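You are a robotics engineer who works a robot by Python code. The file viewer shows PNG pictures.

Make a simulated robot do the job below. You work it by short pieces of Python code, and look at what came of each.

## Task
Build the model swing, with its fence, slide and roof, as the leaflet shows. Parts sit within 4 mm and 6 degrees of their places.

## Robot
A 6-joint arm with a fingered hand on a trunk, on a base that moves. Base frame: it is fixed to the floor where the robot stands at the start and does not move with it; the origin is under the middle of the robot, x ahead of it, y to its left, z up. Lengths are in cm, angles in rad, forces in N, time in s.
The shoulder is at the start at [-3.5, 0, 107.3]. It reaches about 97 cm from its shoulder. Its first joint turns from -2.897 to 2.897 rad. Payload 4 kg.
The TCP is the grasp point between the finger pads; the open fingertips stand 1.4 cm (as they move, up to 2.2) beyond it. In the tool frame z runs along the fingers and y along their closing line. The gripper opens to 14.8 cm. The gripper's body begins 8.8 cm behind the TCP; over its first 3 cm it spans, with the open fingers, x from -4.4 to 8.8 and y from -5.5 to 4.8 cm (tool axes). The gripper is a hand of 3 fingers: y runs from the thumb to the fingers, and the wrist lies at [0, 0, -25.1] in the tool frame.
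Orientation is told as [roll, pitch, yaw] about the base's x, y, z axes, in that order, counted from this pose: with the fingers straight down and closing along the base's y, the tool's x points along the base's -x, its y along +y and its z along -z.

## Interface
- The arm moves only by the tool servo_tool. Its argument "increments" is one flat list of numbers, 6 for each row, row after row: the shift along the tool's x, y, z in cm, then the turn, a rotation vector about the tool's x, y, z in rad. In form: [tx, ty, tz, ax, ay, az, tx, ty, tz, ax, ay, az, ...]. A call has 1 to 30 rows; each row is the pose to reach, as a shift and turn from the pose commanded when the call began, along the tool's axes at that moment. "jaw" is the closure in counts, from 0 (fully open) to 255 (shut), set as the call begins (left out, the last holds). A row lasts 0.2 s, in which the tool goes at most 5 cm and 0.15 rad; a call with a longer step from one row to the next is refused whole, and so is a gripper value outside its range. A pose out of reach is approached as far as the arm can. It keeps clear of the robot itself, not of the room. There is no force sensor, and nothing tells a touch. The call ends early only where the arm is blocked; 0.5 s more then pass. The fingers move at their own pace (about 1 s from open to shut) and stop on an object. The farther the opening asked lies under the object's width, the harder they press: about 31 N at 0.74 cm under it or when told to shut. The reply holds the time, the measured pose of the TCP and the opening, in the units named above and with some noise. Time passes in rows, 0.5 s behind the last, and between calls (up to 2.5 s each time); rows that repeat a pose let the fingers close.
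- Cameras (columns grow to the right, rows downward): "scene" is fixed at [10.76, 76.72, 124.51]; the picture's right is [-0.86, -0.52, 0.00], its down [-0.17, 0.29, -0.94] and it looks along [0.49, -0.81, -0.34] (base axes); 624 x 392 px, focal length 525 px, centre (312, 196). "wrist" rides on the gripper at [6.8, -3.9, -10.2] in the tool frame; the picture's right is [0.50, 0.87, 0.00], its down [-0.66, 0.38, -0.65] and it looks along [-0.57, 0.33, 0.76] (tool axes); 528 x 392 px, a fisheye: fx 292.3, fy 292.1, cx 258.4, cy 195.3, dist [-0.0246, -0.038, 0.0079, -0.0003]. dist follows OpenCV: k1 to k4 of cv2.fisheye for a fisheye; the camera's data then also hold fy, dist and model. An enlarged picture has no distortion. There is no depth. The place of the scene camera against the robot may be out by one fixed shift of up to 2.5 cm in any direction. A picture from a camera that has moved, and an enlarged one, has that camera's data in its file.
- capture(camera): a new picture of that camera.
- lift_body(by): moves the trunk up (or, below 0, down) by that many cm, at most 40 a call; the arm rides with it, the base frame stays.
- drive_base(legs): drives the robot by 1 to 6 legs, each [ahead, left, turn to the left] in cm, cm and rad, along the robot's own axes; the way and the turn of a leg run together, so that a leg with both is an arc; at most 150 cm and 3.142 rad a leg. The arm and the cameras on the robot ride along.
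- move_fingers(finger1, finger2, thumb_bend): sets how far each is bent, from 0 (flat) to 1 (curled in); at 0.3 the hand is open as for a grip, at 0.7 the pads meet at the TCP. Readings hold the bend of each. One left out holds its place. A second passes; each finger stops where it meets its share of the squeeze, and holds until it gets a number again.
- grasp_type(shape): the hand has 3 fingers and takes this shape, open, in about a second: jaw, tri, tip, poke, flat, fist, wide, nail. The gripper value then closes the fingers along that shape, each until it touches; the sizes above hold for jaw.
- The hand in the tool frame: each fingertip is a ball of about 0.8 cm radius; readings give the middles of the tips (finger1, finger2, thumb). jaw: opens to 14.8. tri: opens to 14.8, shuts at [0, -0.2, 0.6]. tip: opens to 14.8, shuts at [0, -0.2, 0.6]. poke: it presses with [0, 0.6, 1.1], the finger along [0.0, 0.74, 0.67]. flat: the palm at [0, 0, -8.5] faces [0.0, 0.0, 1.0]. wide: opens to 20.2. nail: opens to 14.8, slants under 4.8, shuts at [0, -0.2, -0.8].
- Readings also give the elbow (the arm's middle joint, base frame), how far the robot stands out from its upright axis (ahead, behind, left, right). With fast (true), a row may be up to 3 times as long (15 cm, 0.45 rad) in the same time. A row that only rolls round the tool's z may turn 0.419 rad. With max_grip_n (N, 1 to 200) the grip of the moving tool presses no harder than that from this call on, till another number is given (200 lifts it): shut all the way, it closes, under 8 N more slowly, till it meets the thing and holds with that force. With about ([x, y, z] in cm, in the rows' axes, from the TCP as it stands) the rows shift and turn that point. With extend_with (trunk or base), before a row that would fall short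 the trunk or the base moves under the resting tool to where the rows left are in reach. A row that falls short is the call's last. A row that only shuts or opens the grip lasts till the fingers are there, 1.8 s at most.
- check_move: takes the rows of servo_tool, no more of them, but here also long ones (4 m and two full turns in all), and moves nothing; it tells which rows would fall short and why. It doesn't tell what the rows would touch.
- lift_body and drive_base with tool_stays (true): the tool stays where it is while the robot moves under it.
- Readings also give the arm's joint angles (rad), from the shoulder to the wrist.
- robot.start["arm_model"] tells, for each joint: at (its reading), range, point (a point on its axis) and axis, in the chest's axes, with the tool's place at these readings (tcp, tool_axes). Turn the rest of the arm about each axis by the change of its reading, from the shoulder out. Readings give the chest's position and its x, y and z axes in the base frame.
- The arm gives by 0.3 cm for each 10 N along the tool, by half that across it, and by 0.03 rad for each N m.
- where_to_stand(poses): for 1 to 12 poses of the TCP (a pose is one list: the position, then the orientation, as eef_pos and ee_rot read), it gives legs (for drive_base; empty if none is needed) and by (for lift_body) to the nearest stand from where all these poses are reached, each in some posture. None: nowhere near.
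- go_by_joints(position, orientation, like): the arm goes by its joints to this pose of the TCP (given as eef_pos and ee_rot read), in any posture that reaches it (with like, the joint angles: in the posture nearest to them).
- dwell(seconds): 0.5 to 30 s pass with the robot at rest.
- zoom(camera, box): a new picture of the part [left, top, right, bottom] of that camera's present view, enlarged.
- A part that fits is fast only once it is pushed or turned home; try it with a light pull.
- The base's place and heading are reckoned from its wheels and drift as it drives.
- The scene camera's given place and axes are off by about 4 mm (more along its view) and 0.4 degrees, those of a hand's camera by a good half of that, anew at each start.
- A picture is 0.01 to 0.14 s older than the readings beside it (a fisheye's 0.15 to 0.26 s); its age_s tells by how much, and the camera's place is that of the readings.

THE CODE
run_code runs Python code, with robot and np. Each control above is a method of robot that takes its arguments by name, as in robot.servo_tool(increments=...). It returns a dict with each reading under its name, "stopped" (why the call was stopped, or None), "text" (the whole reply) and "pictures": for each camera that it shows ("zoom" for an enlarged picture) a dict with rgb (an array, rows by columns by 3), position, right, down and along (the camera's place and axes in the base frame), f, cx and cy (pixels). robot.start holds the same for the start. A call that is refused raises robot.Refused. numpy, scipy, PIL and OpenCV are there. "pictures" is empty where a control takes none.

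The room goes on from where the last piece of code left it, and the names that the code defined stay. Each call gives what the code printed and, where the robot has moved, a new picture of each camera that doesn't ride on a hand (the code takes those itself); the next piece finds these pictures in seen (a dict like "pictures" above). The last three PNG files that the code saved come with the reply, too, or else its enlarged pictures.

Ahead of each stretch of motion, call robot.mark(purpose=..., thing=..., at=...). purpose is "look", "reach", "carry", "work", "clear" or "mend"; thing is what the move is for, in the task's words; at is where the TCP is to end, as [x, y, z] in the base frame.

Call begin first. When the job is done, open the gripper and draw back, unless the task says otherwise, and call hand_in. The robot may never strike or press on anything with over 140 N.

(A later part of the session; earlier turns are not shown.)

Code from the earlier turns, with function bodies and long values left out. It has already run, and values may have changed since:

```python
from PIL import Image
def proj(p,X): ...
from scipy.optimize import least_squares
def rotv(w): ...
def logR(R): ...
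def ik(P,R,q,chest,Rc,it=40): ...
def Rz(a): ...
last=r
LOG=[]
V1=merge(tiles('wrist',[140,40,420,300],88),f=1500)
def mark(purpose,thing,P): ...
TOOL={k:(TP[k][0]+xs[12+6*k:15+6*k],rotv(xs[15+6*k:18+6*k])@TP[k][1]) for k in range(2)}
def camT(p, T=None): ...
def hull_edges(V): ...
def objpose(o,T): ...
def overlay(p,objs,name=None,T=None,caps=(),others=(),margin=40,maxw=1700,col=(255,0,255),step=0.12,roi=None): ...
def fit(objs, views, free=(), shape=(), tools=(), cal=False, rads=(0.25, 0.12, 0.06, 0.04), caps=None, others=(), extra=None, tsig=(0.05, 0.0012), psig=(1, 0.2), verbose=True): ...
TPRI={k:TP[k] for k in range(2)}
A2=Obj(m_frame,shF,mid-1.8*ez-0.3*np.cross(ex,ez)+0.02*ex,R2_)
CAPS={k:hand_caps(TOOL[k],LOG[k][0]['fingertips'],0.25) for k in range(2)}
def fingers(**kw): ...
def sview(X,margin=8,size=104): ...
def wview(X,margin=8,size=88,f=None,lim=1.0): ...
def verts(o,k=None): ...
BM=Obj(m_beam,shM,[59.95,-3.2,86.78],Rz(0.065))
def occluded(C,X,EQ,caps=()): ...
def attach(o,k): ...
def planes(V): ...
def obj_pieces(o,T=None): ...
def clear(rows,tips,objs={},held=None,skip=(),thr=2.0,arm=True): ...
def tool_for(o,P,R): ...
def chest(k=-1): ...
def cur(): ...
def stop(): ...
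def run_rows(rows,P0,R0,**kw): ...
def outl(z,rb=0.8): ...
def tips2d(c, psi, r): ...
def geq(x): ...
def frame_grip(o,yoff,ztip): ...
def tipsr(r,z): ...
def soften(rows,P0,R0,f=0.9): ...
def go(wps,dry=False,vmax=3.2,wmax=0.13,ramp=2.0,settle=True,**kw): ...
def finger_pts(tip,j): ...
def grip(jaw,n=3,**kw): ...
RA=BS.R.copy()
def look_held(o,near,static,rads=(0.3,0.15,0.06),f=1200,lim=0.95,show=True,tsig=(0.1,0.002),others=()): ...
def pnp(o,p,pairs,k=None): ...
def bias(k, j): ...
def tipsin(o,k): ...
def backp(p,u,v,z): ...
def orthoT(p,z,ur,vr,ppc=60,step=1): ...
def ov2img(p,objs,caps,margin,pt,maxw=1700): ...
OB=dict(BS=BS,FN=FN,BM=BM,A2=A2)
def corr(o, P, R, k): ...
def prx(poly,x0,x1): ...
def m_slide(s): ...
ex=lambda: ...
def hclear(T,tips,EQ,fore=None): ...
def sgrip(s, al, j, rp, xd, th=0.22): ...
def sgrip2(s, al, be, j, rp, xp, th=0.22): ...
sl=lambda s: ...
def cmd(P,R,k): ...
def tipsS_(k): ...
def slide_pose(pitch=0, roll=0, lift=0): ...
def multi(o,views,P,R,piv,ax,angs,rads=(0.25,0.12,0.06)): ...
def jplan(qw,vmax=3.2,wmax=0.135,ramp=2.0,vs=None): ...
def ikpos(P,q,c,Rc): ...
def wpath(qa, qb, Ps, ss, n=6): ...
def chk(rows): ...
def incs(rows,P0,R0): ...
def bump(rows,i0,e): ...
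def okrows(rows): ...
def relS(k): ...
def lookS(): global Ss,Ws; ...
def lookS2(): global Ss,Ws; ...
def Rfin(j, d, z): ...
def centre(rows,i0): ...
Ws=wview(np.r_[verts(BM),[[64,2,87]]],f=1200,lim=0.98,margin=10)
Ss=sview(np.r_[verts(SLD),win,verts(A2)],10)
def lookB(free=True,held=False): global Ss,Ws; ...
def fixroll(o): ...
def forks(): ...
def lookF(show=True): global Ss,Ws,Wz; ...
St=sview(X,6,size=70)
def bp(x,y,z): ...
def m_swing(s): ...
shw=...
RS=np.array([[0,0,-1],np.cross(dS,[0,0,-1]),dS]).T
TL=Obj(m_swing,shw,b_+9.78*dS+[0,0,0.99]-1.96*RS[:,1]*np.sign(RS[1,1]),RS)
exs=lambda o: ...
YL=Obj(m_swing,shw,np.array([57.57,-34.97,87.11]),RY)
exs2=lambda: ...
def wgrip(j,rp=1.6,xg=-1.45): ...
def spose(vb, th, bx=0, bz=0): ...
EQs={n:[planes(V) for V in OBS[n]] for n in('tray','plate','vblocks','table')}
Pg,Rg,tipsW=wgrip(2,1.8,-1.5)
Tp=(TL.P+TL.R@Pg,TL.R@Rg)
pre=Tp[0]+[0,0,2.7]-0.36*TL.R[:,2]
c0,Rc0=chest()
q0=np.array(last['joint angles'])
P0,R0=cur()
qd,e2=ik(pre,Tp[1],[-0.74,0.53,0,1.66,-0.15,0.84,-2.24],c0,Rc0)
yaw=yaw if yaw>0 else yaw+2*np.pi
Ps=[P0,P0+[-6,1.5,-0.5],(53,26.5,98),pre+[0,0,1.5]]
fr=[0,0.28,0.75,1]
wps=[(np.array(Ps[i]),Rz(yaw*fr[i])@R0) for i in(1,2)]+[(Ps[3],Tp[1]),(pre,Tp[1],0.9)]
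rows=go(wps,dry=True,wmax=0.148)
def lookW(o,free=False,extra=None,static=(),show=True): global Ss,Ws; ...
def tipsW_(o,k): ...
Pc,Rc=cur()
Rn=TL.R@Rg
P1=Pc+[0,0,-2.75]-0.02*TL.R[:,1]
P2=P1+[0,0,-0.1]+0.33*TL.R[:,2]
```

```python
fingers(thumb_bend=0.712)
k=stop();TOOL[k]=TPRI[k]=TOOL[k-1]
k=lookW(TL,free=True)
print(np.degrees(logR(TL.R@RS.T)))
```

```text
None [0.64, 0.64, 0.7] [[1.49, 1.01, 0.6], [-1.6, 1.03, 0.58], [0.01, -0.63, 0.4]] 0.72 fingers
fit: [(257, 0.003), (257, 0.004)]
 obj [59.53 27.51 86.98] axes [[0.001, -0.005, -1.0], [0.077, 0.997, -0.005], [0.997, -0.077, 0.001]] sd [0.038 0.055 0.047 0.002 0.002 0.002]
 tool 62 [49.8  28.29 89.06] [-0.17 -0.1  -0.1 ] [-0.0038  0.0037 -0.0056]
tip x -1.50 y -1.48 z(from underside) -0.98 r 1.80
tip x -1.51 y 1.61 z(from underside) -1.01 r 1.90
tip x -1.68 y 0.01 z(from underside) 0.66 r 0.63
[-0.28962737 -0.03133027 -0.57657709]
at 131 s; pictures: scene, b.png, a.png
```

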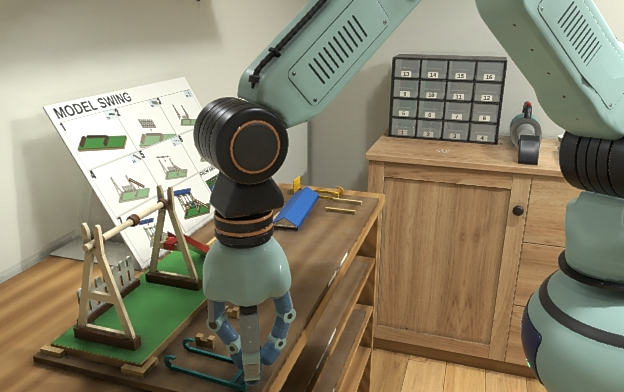

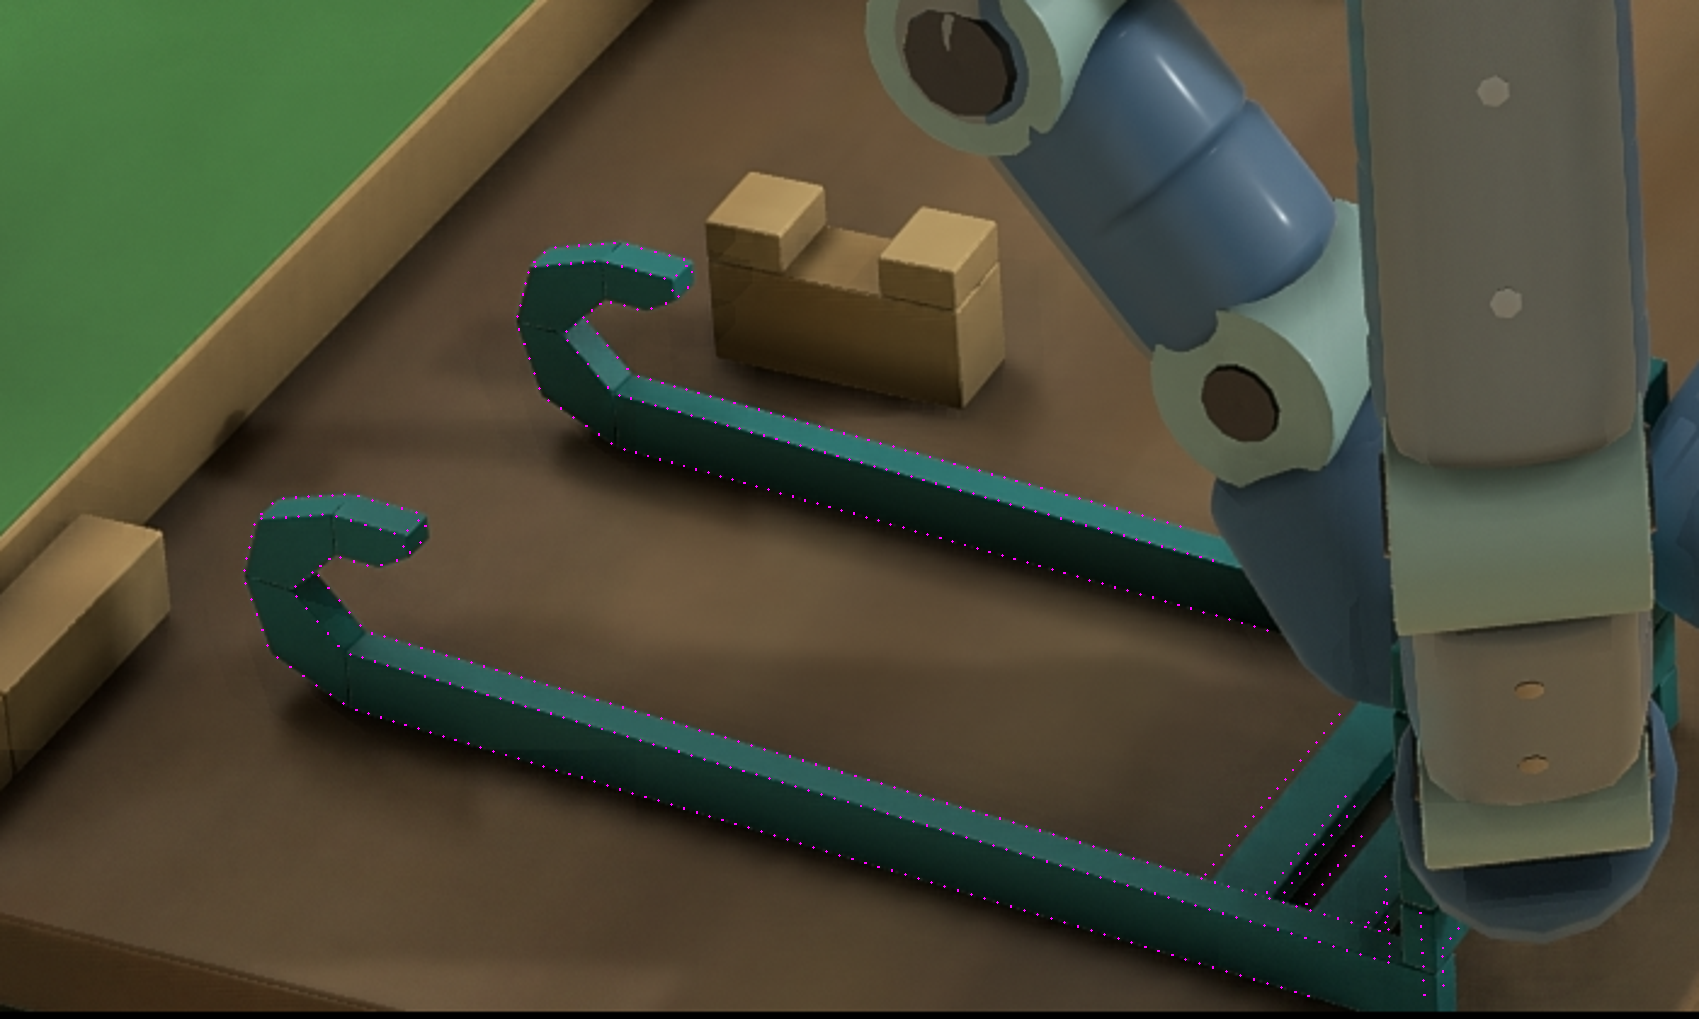

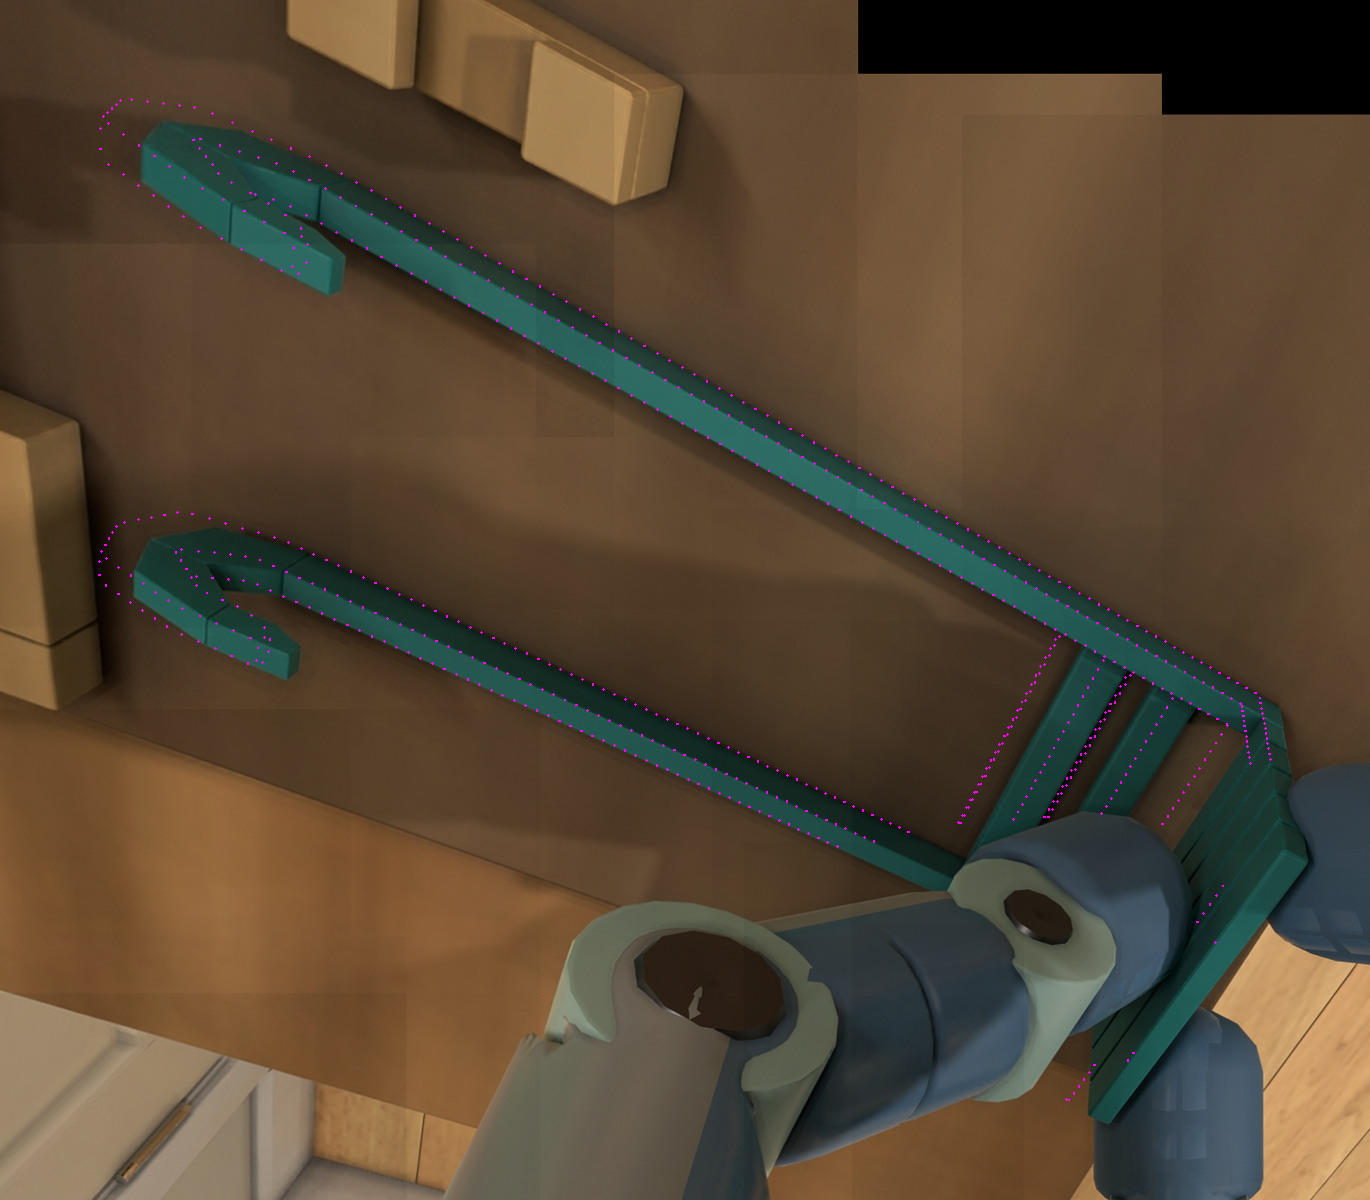

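```python
TOOL[k]=TOOL[k-1];TL.P=np.array([59.73,27.73,87.11])-0.3*RS[:,2];TL.R=RS.copy()
fit([TL],[Ws,Ss],free=[TL],rads=(0.2,0.1,0.05),caps=CAPS);tipsW_(TL,k)
attach(TL,k);OB.pop('TL')
P,R=spose(-3.35,np.radians(16));Tf=tool_for(TL,P,R)
mark('carry','teal swing',Tf[0])
Pc,Rc=cur();go([(Pc+[0.3,-0.1,3],Rc,1.0)])
k=stop();Ws=wview(verts(TL,k),f=1200,lim=0.98,margin=24);Ss=sview(verts(TL,k),20)
Pk,Rk=TL.P.copy(),TL.R.copy();piv=Pk+Rk@[-1.5,0,shw['zb']]
multi(TL,[Ws,Ss],Pk,Rk,piv,Rk[:,1],(-0.12,-0.09,-0.06,-0.03,0,0.03))
fit([TL],[Ws,Ss],free=[TL],tools=[k],rads=(0.15,0.06),caps=CAPS,tsig=(0.1,0.003))
overlay(Ss,[TL],'b.png',caps=CAPS[k],margin=100);overlay(Ws,[TL],'a.png',caps=CAPS[k],margin=100);tipsW_(TL,k)
```

```text
fit: [(321, 0.004), (270, 0.004)]
 obj [59.41 27.69 87.13] axes [[0.006, -0.003, -1.0], [0.072, 0.997, -0.002], [0.997, -0.072, 0.006]] sd [0.004 0.003 0.004 0.001 0.001 0.001]
tip x -1.50 y -1.48 z(from underside) -0.68 r 1.80
tip x -1.51 y 1.61 z(from underside) -0.71 r 1.90
tip x -1.68 y 0.01 z(from underside) 0.96 r 0.63
rows 7 ikerr 0.00 margins [2.12 1.53 0.91 2.71 1.09 0.75] max dq [0.   0.01 0.01 0.   0.02 0.  ] qend [-0.74  0.49  0.    1.62 -0.14  0.91 -2.25]
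t 132.4 at [50.22 28.26 92.2 ] err [-0.05 -0.03  0.03] [ 0.001 -0.     0.002] w 0.83 bend [0.64, 0.64, 0.69] chest z 107.79
-0.12 0.59 [ 7.9 -1.1 -0.1]
-0.09 0.7 [ 6.1 -0.8  0.2]
-0.06 1.23 [ 2.2 -0.  -0.4]
-0.03 1.25 [ 2.1  0.  -0.3]
0 1.47 [0.7 0.5 1. ]
0.03 1.27 [-1.9 -0.1 -0.2]
fit: [(318, 0.01), (240, 0.004)]
 obj [ 0.12 -9.38  2.11] axes [[-0.001, -0.02, 1.0], [-1.0, -0.019, -0.002], [0.019, -1.0, -0.02]] sd [0.008 0.007 0.017 0.003 0.002 0.001]
 tool 63 [50.34 28.17 92.4 ] [ 0.12 -0.09  0.2 ] [-0.0007 -0.0059 -0.0052]
tip x -1.75 y -1.67 z(from underside) -0.56 r 1.89
tip x -1.73 y 1.52 z(from underside) -0.62 r 1.90
tip x -1.76 y 0.03 z(from underside) 1.16 r 0.72
at 132 s; pictures: scene, b.png, a.png
```

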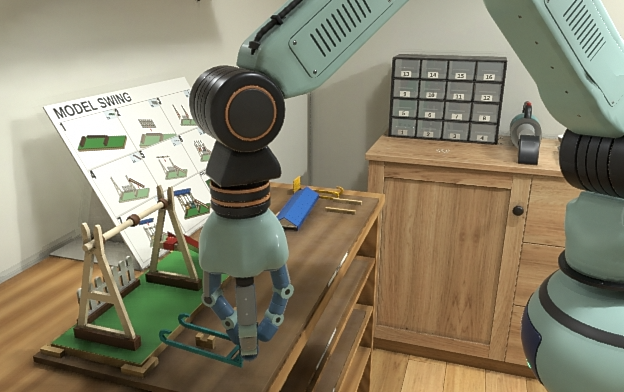

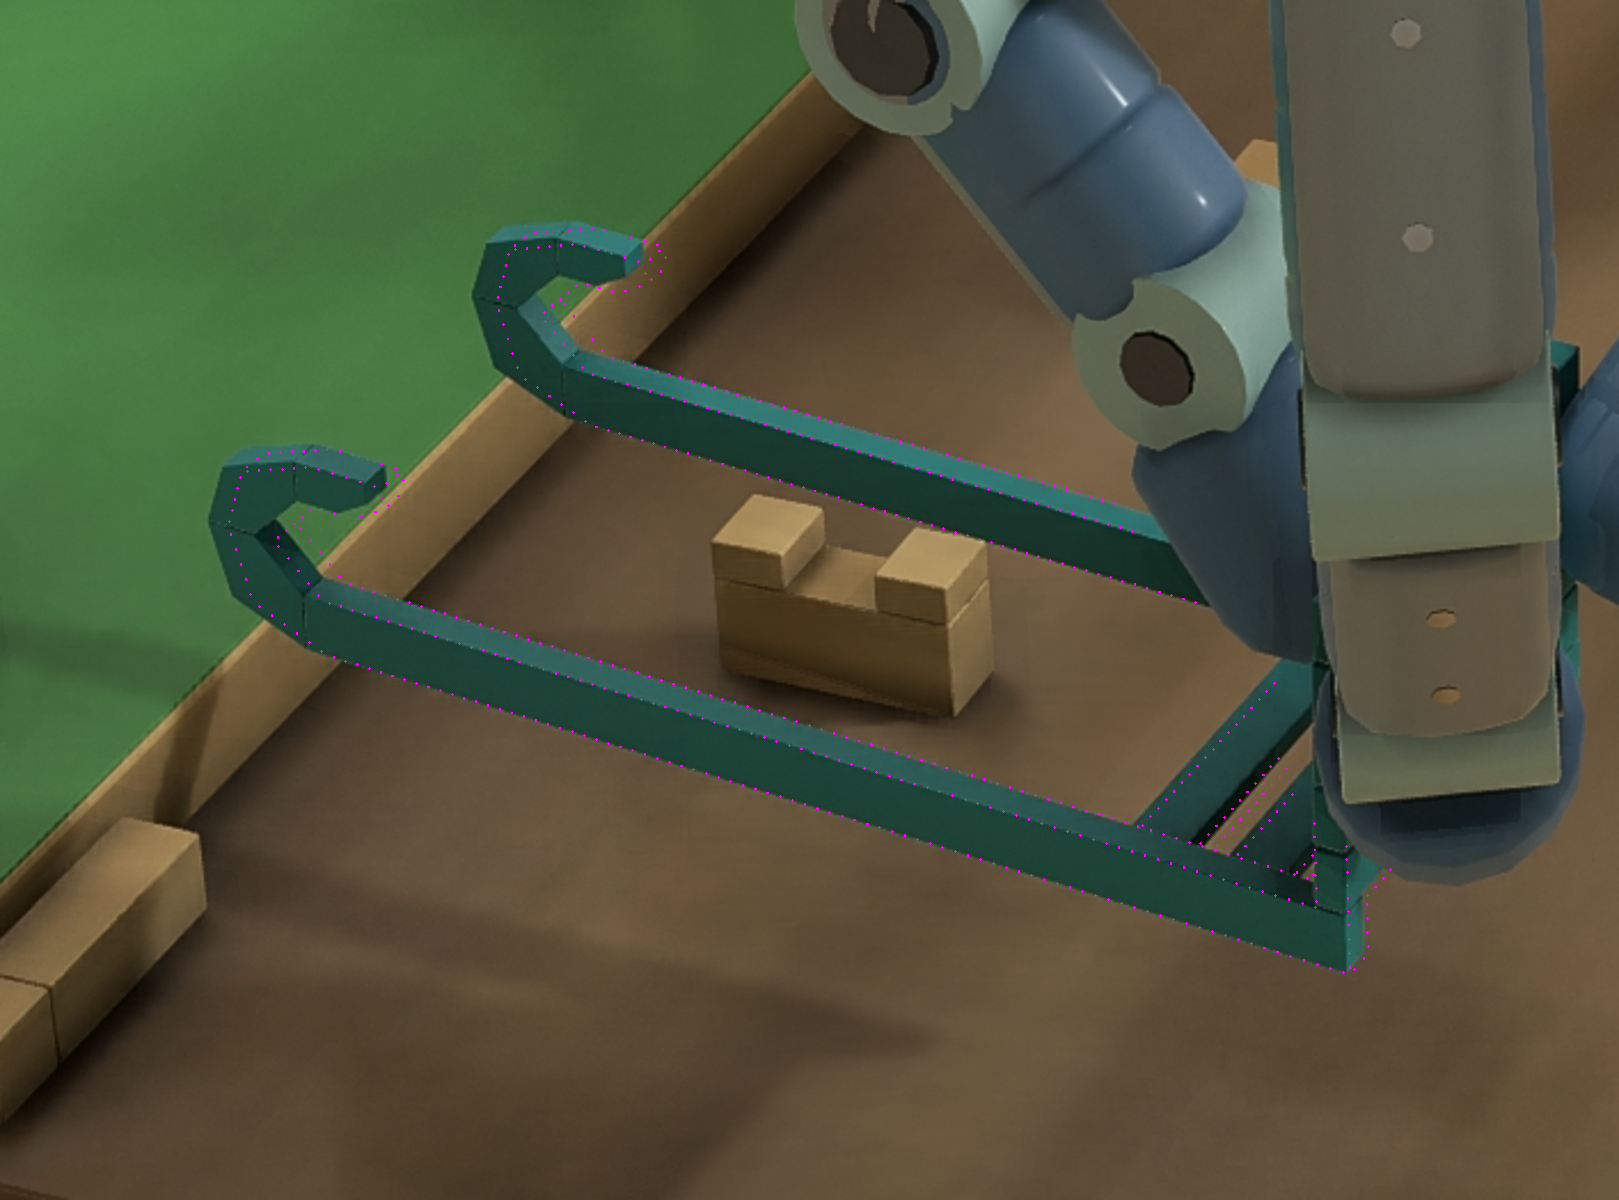

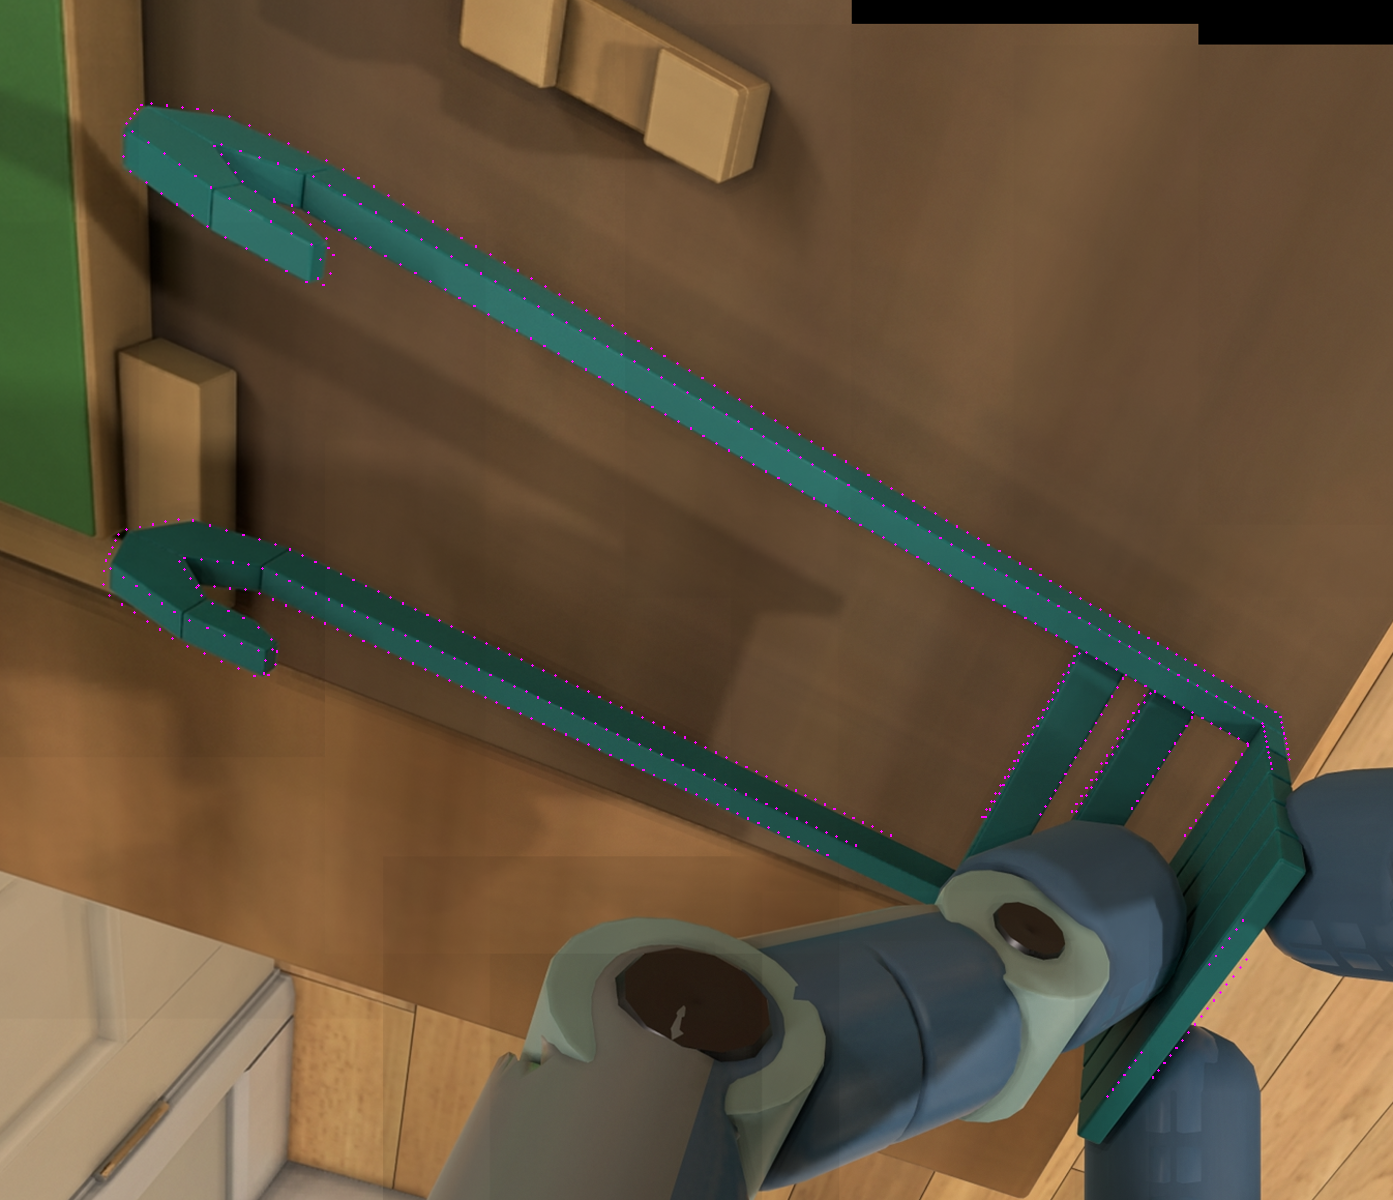

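```python
from scipy import ndimage as ndi
def cmask(rgb,col):
    r,g,b=[ndi.gaussian_filter(rgb[...,i].astype(float),0.8) for i in range(3)]
    if col=='teal': return (g>1.45*r+2)&(b>0.7*g)&(b<1.12*g)
    if col=='yellow': return (r>2.6*b+8)&(g>0.6*r)&(g<0.9*r)
    if col=='blue': return (b>1.7*r)&(b>1.3*g)
def colfit(o,views,col,prior=(0.5,0.15)):
    # pull interior points of the model into the colour mask
    pts=[]
    for V in o.fn(o.sh):
        c=V.mean(0);E,_=hull_edges(V)
        for a,b,_,_ in E:
            n=max(1,int(np.linalg.norm(V[a]-V[b])/0.4))
            for t in (np.arange(n)+.5)/n: pts.append(V[a]+t*(V[b]-V[a]))
        pts+=list(V)
    pts=np.array(pts);D=[]
    for p in views:
        kk=p.get('k',p.get('ks'));cam=camT(p);P,R=objpose(o,TOOL.get(kk));X=pts@R.T+P
        EQ=[planes(V) for x in OB.values() if x is not o for V in obj_pieces(x)]
        caps=[(a,b,r+0.2) for a,b,r in CAPS.get(kk,())]
        vis=~occluded(cam['position'],X,EQ,caps);q=proj(cam,X);h,w=cam['rgb'].shape[:2]
        vis&=(q[:,0]>20)&(q[:,0]<w-20)&(q[:,1]>20)&(q[:,1]<h-20)
        qi=np.clip(q.astype(int),0,[w-1,h-1]);vis&=ndi.minimum_filter(cam['rgb'].max(2),25)[qi[:,1],qi[:,0]]>0
        D.append((cam,kk,pts[vis],ndi.distance_transform_edt(~cmask(cam['rgb'],col)),cam['f']/((X[vis]-cam['position'])@cam['along'])))
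    P0,R0=o.P.copy(),o.R.copy();cen=P0+R0@pts.mean(0)
    def f(x):
        Q=rotv(x[3:]);o.P=cen+x[:3]+Q@(P0-cen);o.R=Q@R0;out=[x[:3]/prior[0]*0.03,x[3:]/prior[1]*0.03]
        for cam,kk,p,dt,ppc in D:
            P,R=objpose(o,TOOL.get(kk));q=proj(cam,p@R.T+P)-.5;out.append(ndi.map_coordinates(dt,[q[:,1],q[:,0]],order=1,mode='nearest')/ppc)
        return np.concatenate(out)
    s_=least_squares(f,np.zeros(6),loss='soft_l1',f_scale=0.1,diff_step=None,x_scale=[1,1,1,.1,.1,.1]);e=f(s_.x);print('colfit',s_.x.round(3),'rms',np.sqrt((e**2).mean()).round(3))
TOOL[k]=TPRI[k];TL.P,TL.R=Pk.copy(),Rk.copy()
colfit(TL,[Ws,Ss],'teal')
fit([TL],[Ws,Ss],free=[TL],tools=[k],rads=(0.12,0.08,0.05),caps=CAPS,tsig=(0.1,0.003))
overlay(Ss,[TL],'b.png',caps=CAPS[k],margin=100);overlay(Ws,[TL],'a.png',caps=CAPS[k],margin=100);tipsW_(TL,k)
```

```text
colfit [ 0.073  0.054 -0.1    0.005  0.014  0.013] rms 0.059
fit: [(314, 0.009), (226, 0.003)]
 obj [ 0.12 -9.37  2.12] axes [[-0.001, -0.022, 1.0], [-1.0, -0.02, -0.002], [0.02, -1.0, -0.022]] sd [0.008 0.007 0.017 0.003 0.002 0.001]
 tool 63 [50.31 28.17 92.43] [ 0.09 -0.08  0.23] [-0.0006 -0.0056 -0.0027]
tip x -1.77 y -1.67 z(from underside) -0.55 r 1.89
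tip x -1.76 y 1.52 z(from underside) -0.61 r 1.90
tip x -1.78 y 0.02 z(from underside) 1.17 r 0.72
at 132 s; pictures: b.png, a.png
```

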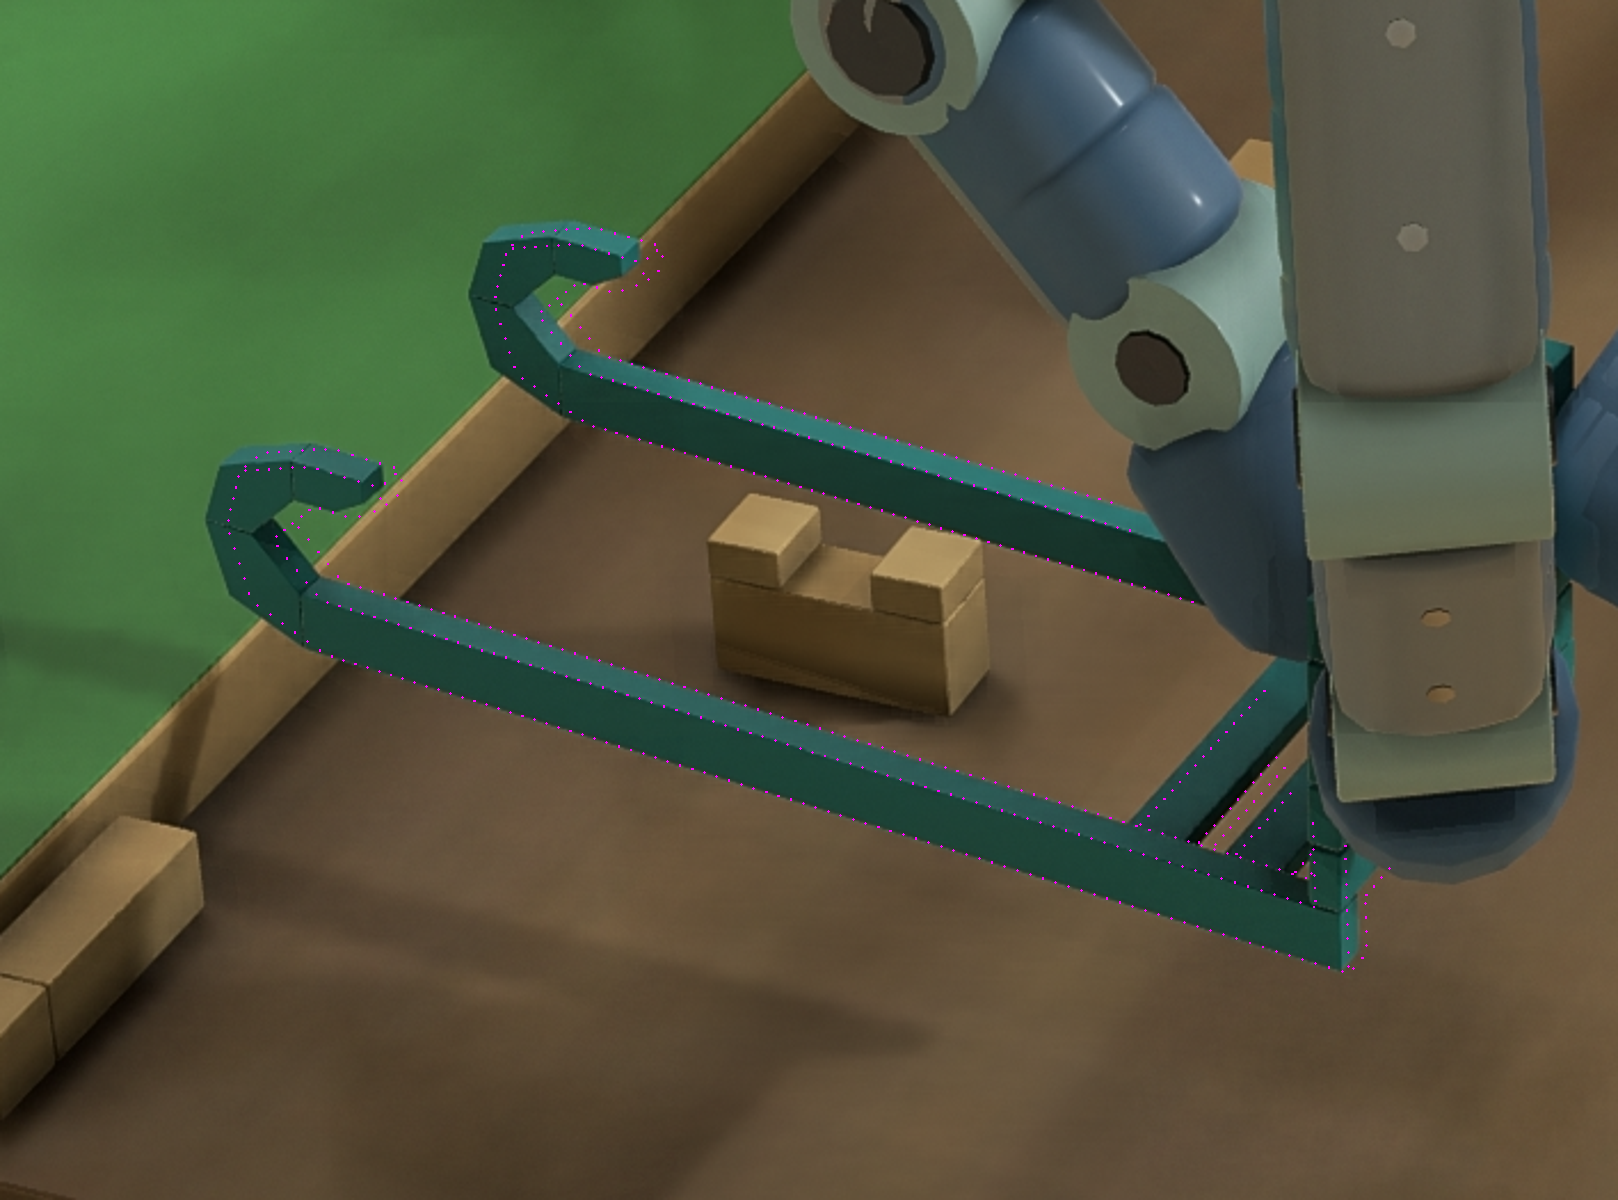

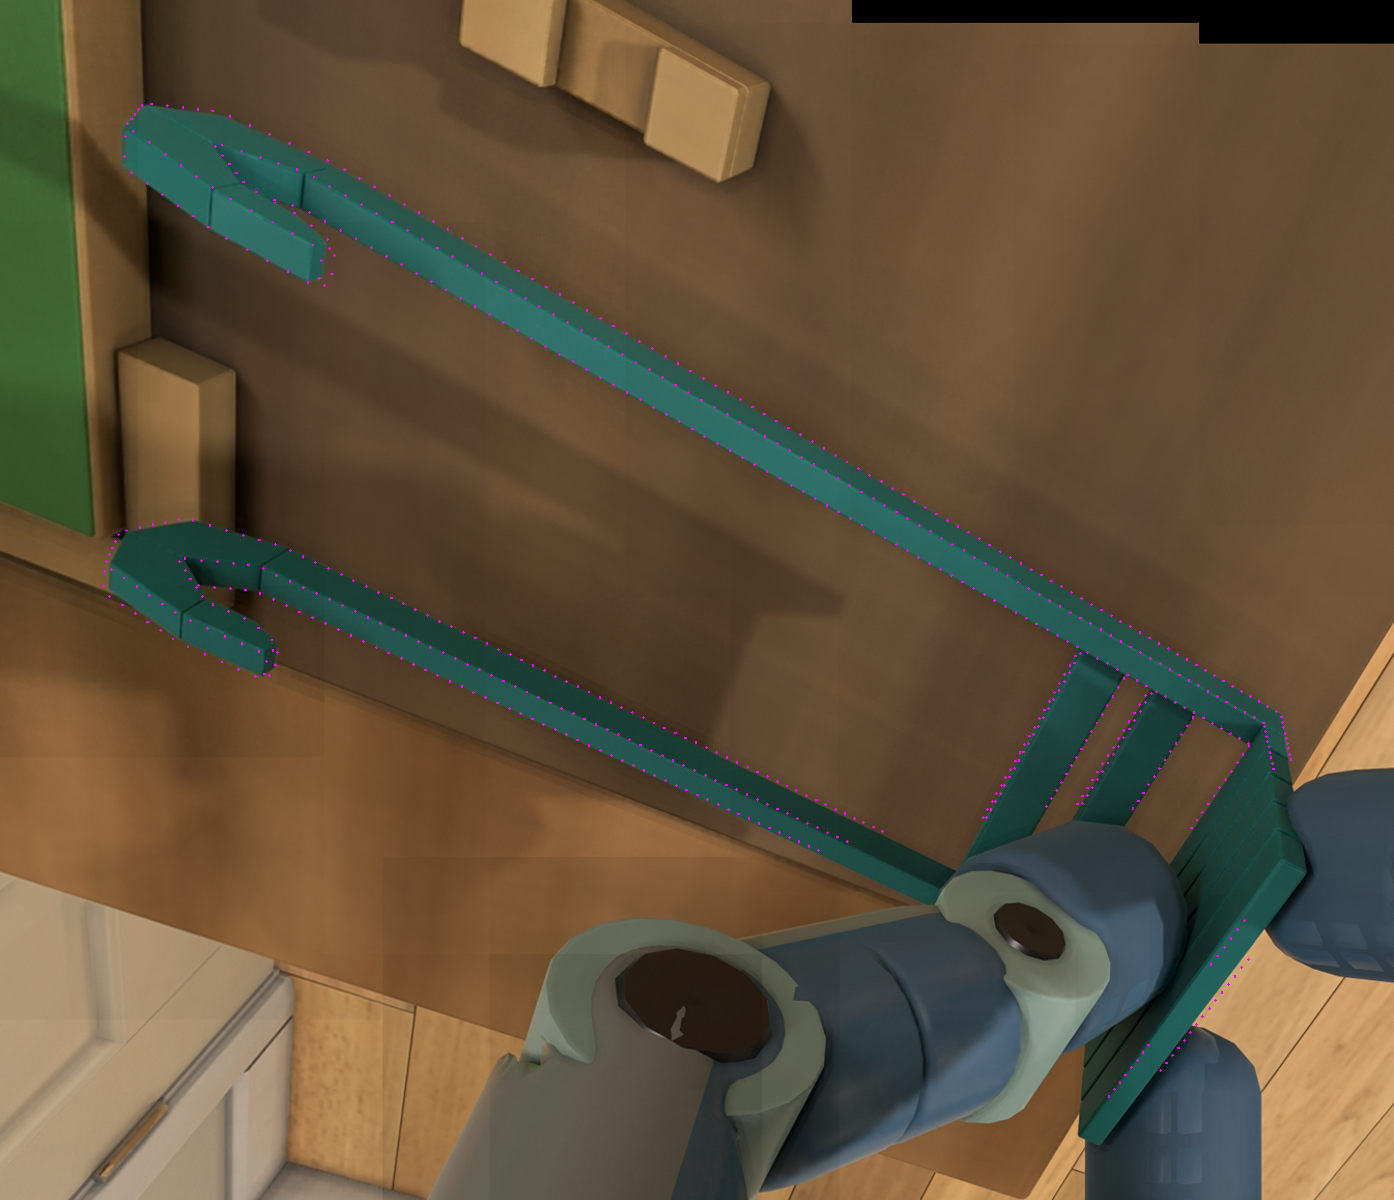

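```python
TOOL[k]=TPRI[k]
res=[]
for vw in (Ws,Ss):
    TL.P,TL.R=Pk.copy(),Rk.copy();colfit(TL,[vw],'teal')
    if vw is Ss: TL.P=TL.P+0.1*TL.R[:,2]
    fit([TL],[vw],free=[TL],rads=(0.12,0.08,0.05,0.03),caps=CAPS);tipsW_(TL,k);res.append((TL.P.copy(),TL.R.copy()))
    overlay(vw,[TL],'a.png' if vw is Ws else 'b.png',caps=CAPS[k],margin=100)
Image.fromarray((cmask(Ss['rgb'],'teal')*255).astype(np.uint8)).save('c.png')
```

```text
colfit [-0.005  0.041  0.122 -0.041 -0.009 -0.006] rms 0.009
fit: [(320, 0.003)]
 obj [ 0.06 -9.44  2.26] axes [[-0.006, 0.02, 1.0], [-1.0, -0.003, -0.006], [0.003, -1.0, 0.02]] sd [0.008 0.007 0.016 0.004 0.003 0.002]
tip x -1.49 y -1.55 z(from underside) -0.70 r 1.89
tip x -1.46 y 1.64 z(from underside) -0.71 r 1.90
tip x -1.57 y 0.11 z(from underside) 1.04 r 0.72
colfit [ 0.081 -0.187 -0.094  0.031  0.005  0.002] rms 0.016
fit: [(286, 0.003)]
 obj [ 0.07 -9.59  1.69] axes [[-0.003, -0.043, 0.999], [-1.0, -0.004, -0.003], [0.004, -0.999, -0.043]] sd [0.077 0.061 0.062 0.003 0.002 0.003]
tip x -1.58 y -1.56 z(from underside) -0.76 r 1.89
tip x -1.56 y 1.63 z(from underside) -0.78 r 1.90
tip x -1.55 y 0.10 z(from underside) 0.98 r 0.72
at 132 s; pictures: a.png, b.png, c.png
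```

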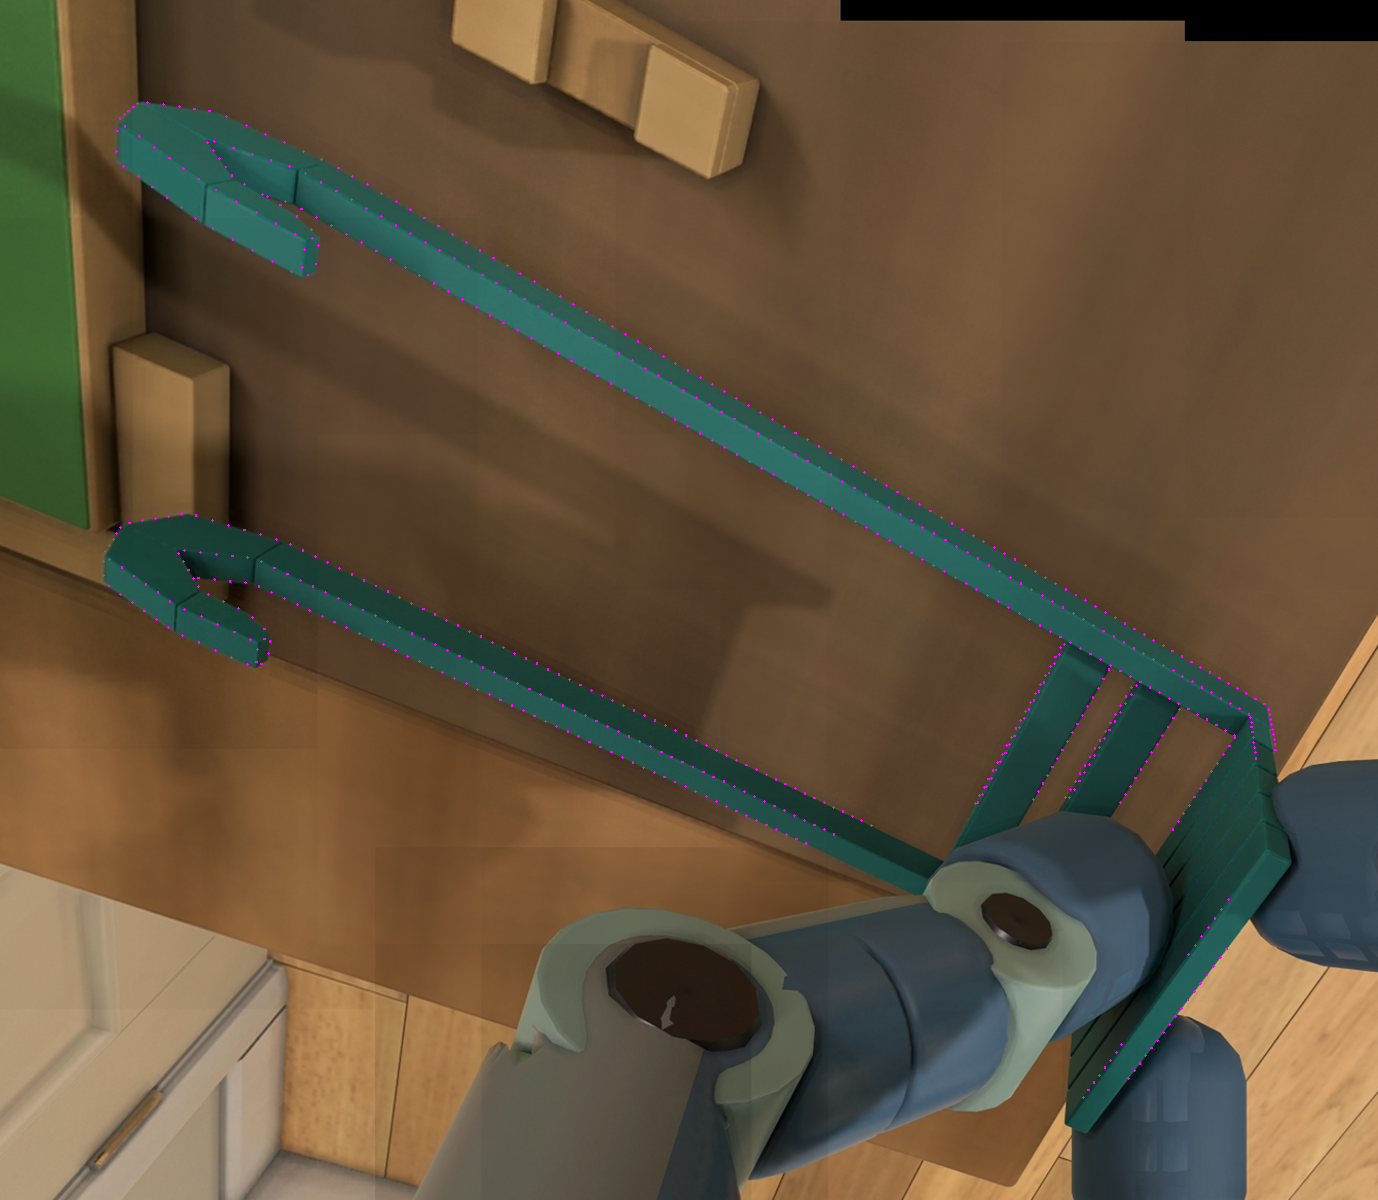

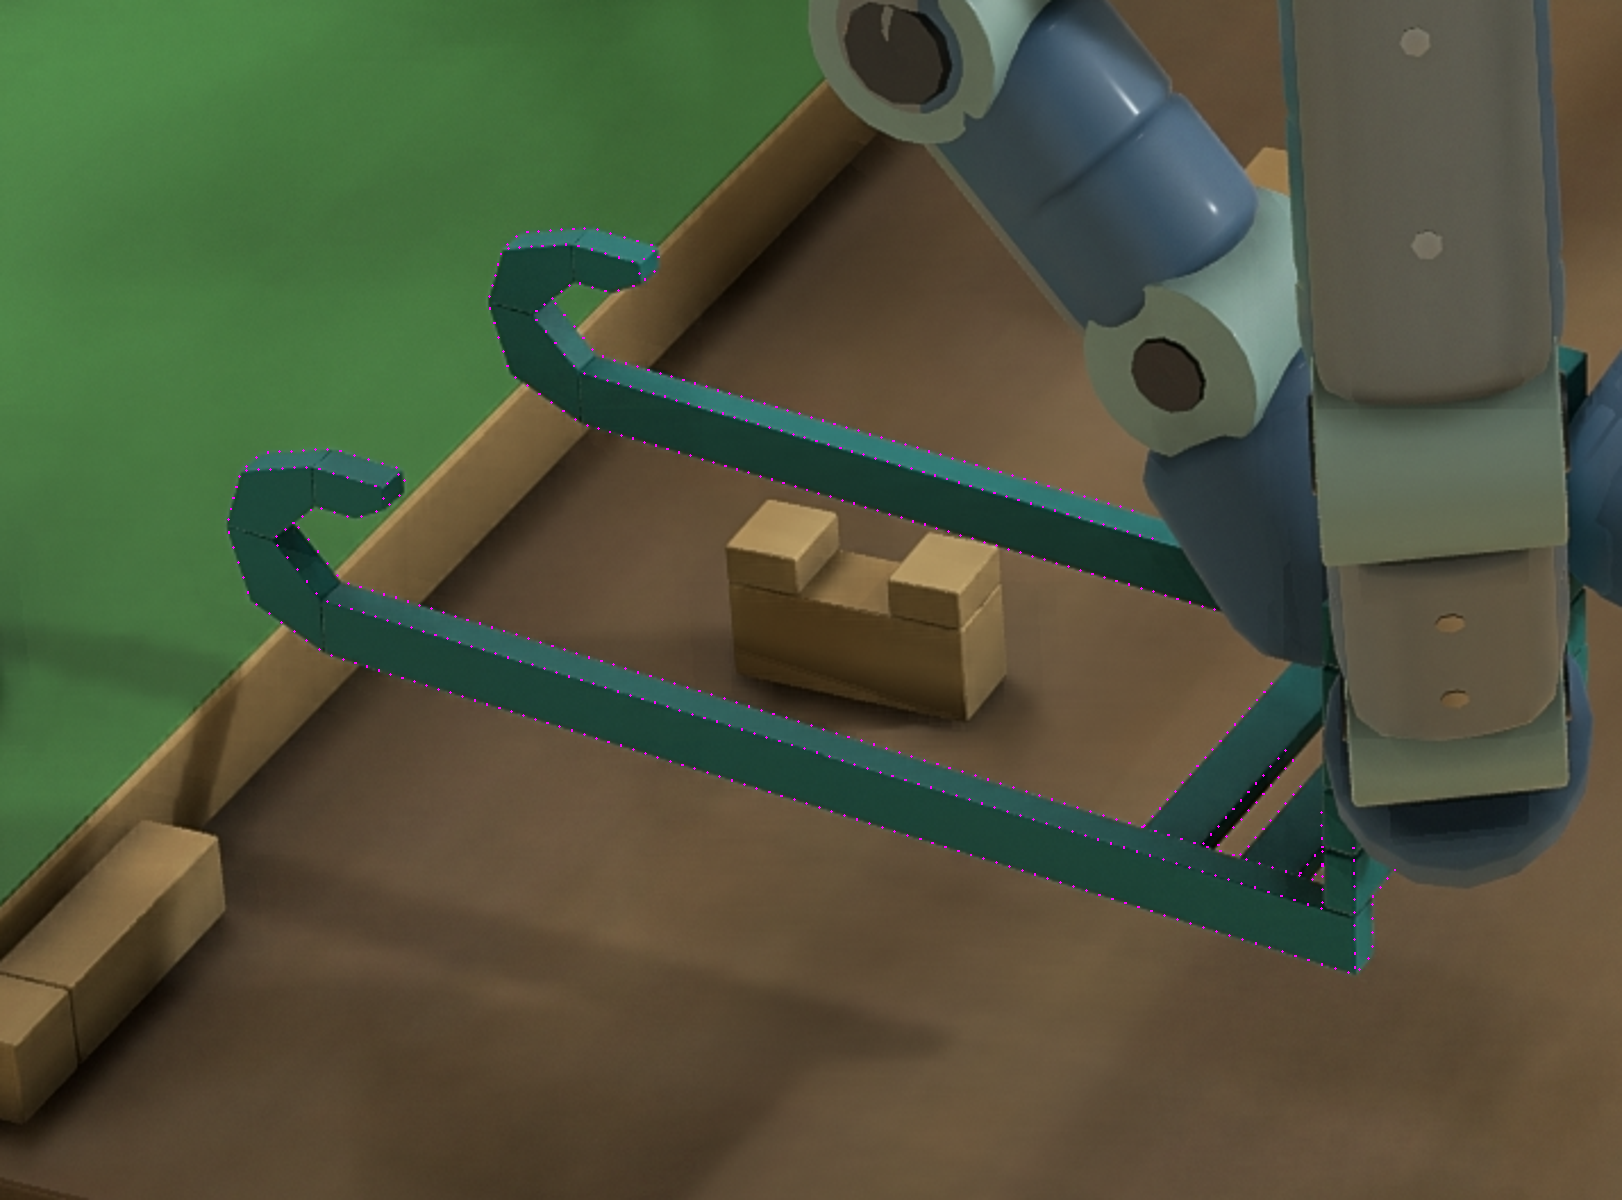

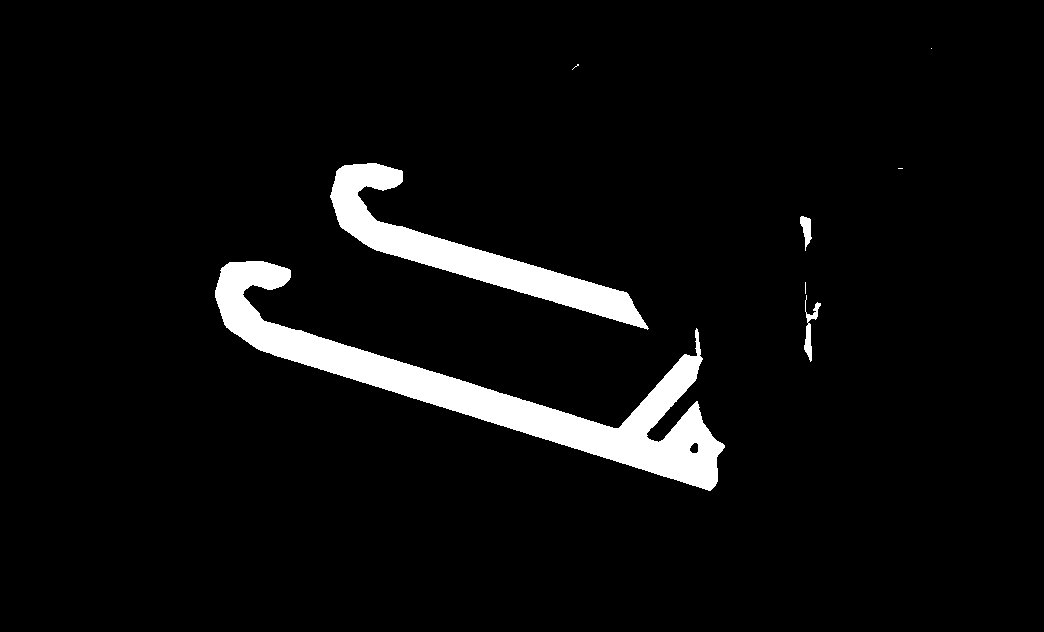

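```python
TL.P=(res[0][0]+res[1][0])/2;TL.R=rotv(0.5*logR(res[1][1]@res[0][1].T))@res[0][1]
tipsH=np.array(last['fingertips'])
def swp(o,vb,th,bx,bz): return tool_for(o,*spose(vb,np.radians(th),bx,bz))
P0,R0=cur()
for th in (30,35,40,45):
    print(th,[(lambda d:min(d.items(),key=lambda x:x[1][0]))(hclear(swp(TL,-3.35,th,bx,bz),tipsH,EQs)) for bx,bz in((0,2),(-2.2,1.6),(-2.2,-1.5))])
for th in (13,16,19):
    print(th,[(lambda d:min(d.items(),key=lambda x:x[1][0]))(hclear(swp(TL,-3.35,th,bx,bz),tipsH,EQs)) for bx,bz in((0.25,-1.5),(0,0),(0,0.55))])
def hookpath(o,vb):
    return [swp(o,vb,52,3.2,3.2),swp(o,vb,42,0,2.05),swp(o,vb,38,-1.9,1.5)+(1.6,),swp(o,vb,35,-2.2,-1.4)+(1.6,),swp(o,vb,27,-1.2,-1.6)+(1.2,),swp(o,vb,17,0.2,-1.55)+(0.6,)]
wps=hookpath(TL,-3.35);print([w[0].round(1) for w in wps])
rows=go(wps,dry=True,wmax=0.1)
clear(rows,tipsH,OB,held=TL,thr=2.5);clear(rows[:-5],tipsH,{'BM':BM},held=TL,thr=2.5)
```

```text
30 [('vblocks', (1.94, 'f1.2')), ('BS', (0.82, 'f0.2')), ('A1', (0.91, 'f0.2'))]
35 [('vblocks', (2.61, 'f1.2')), ('BS', (1.15, 'f0.2')), ('A1', (1.17, 'f0.2'))]
40 [('vblocks', (3.38, 'f1.2')), ('BS', (2.02, 'f0.2')), ('A1', (1.43, 'f0.2'))]
45 [('A1', (4.2, 'f2.2')), ('BS', (2.83, 'f0.2')), ('A1', (2.15, 'f0.2'))]
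13 [('A1', (0.65, 'f0.2')), ('A1', (0.49, 'f0.2')), ('BS', (0.3, 'f0.2'))]
16 [('A1', (0.91, 'f0.2')), ('A1', (0.83, 'f0.2')), ('BS', (0.62, 'f0.2'))]
19 [('A1', (1.18, 'f0.2')), ('A1', (1.16, 'f0.2')), ('A1', (0.94, 'f0.2'))]
[array([55.8, 17.8, 96.8]), array([59.8, 17.8, 93.3]), array([62.2, 17.8, 91.9]), array([64.5, 17.8, 93.8]), array([64.7, 17.8, 93.8]), array([64.6, 17.8, 93.5])]
rows 19 ikerr 0.00 margins [2.12 1.49 0.4  0.46 0.88 0.74] max dq [0.02 0.07 0.08 0.32 0.14 0.3 ] qend [-0.66  0.57  0.    2.17 -2.4   1.13 -0.28]
clearance: {('plate', 'held'): (2.33, 0, 'held'), ('vblocks', 'held'): (1.69, 0, 'held'), ('BS', 'held'): (1.6, 10, 'held'), ('A1', 'held'): (1.8, 18, 'held'), ('BM', 'held'): (0.52, 9, 'held'), ('SLD', 'held'): (1.47, 12, 'held'), ('BS', 'hand'): (1.88, 11, 'f0.2'), ('A1', 'hand'): (1.16, 18, 'f0.2'), ('SLD', 'hand'): (2.49, 13, 'f2.1')}
clearance: {('plate', 'held'): (2.33, 0, 'held'), ('vblocks', 'held'): (1.69, 0, 'held'), ('BM', 'held'): (0.52, 9, 'held')}
at 132 s; pictures: none, as the robot has not moved
```

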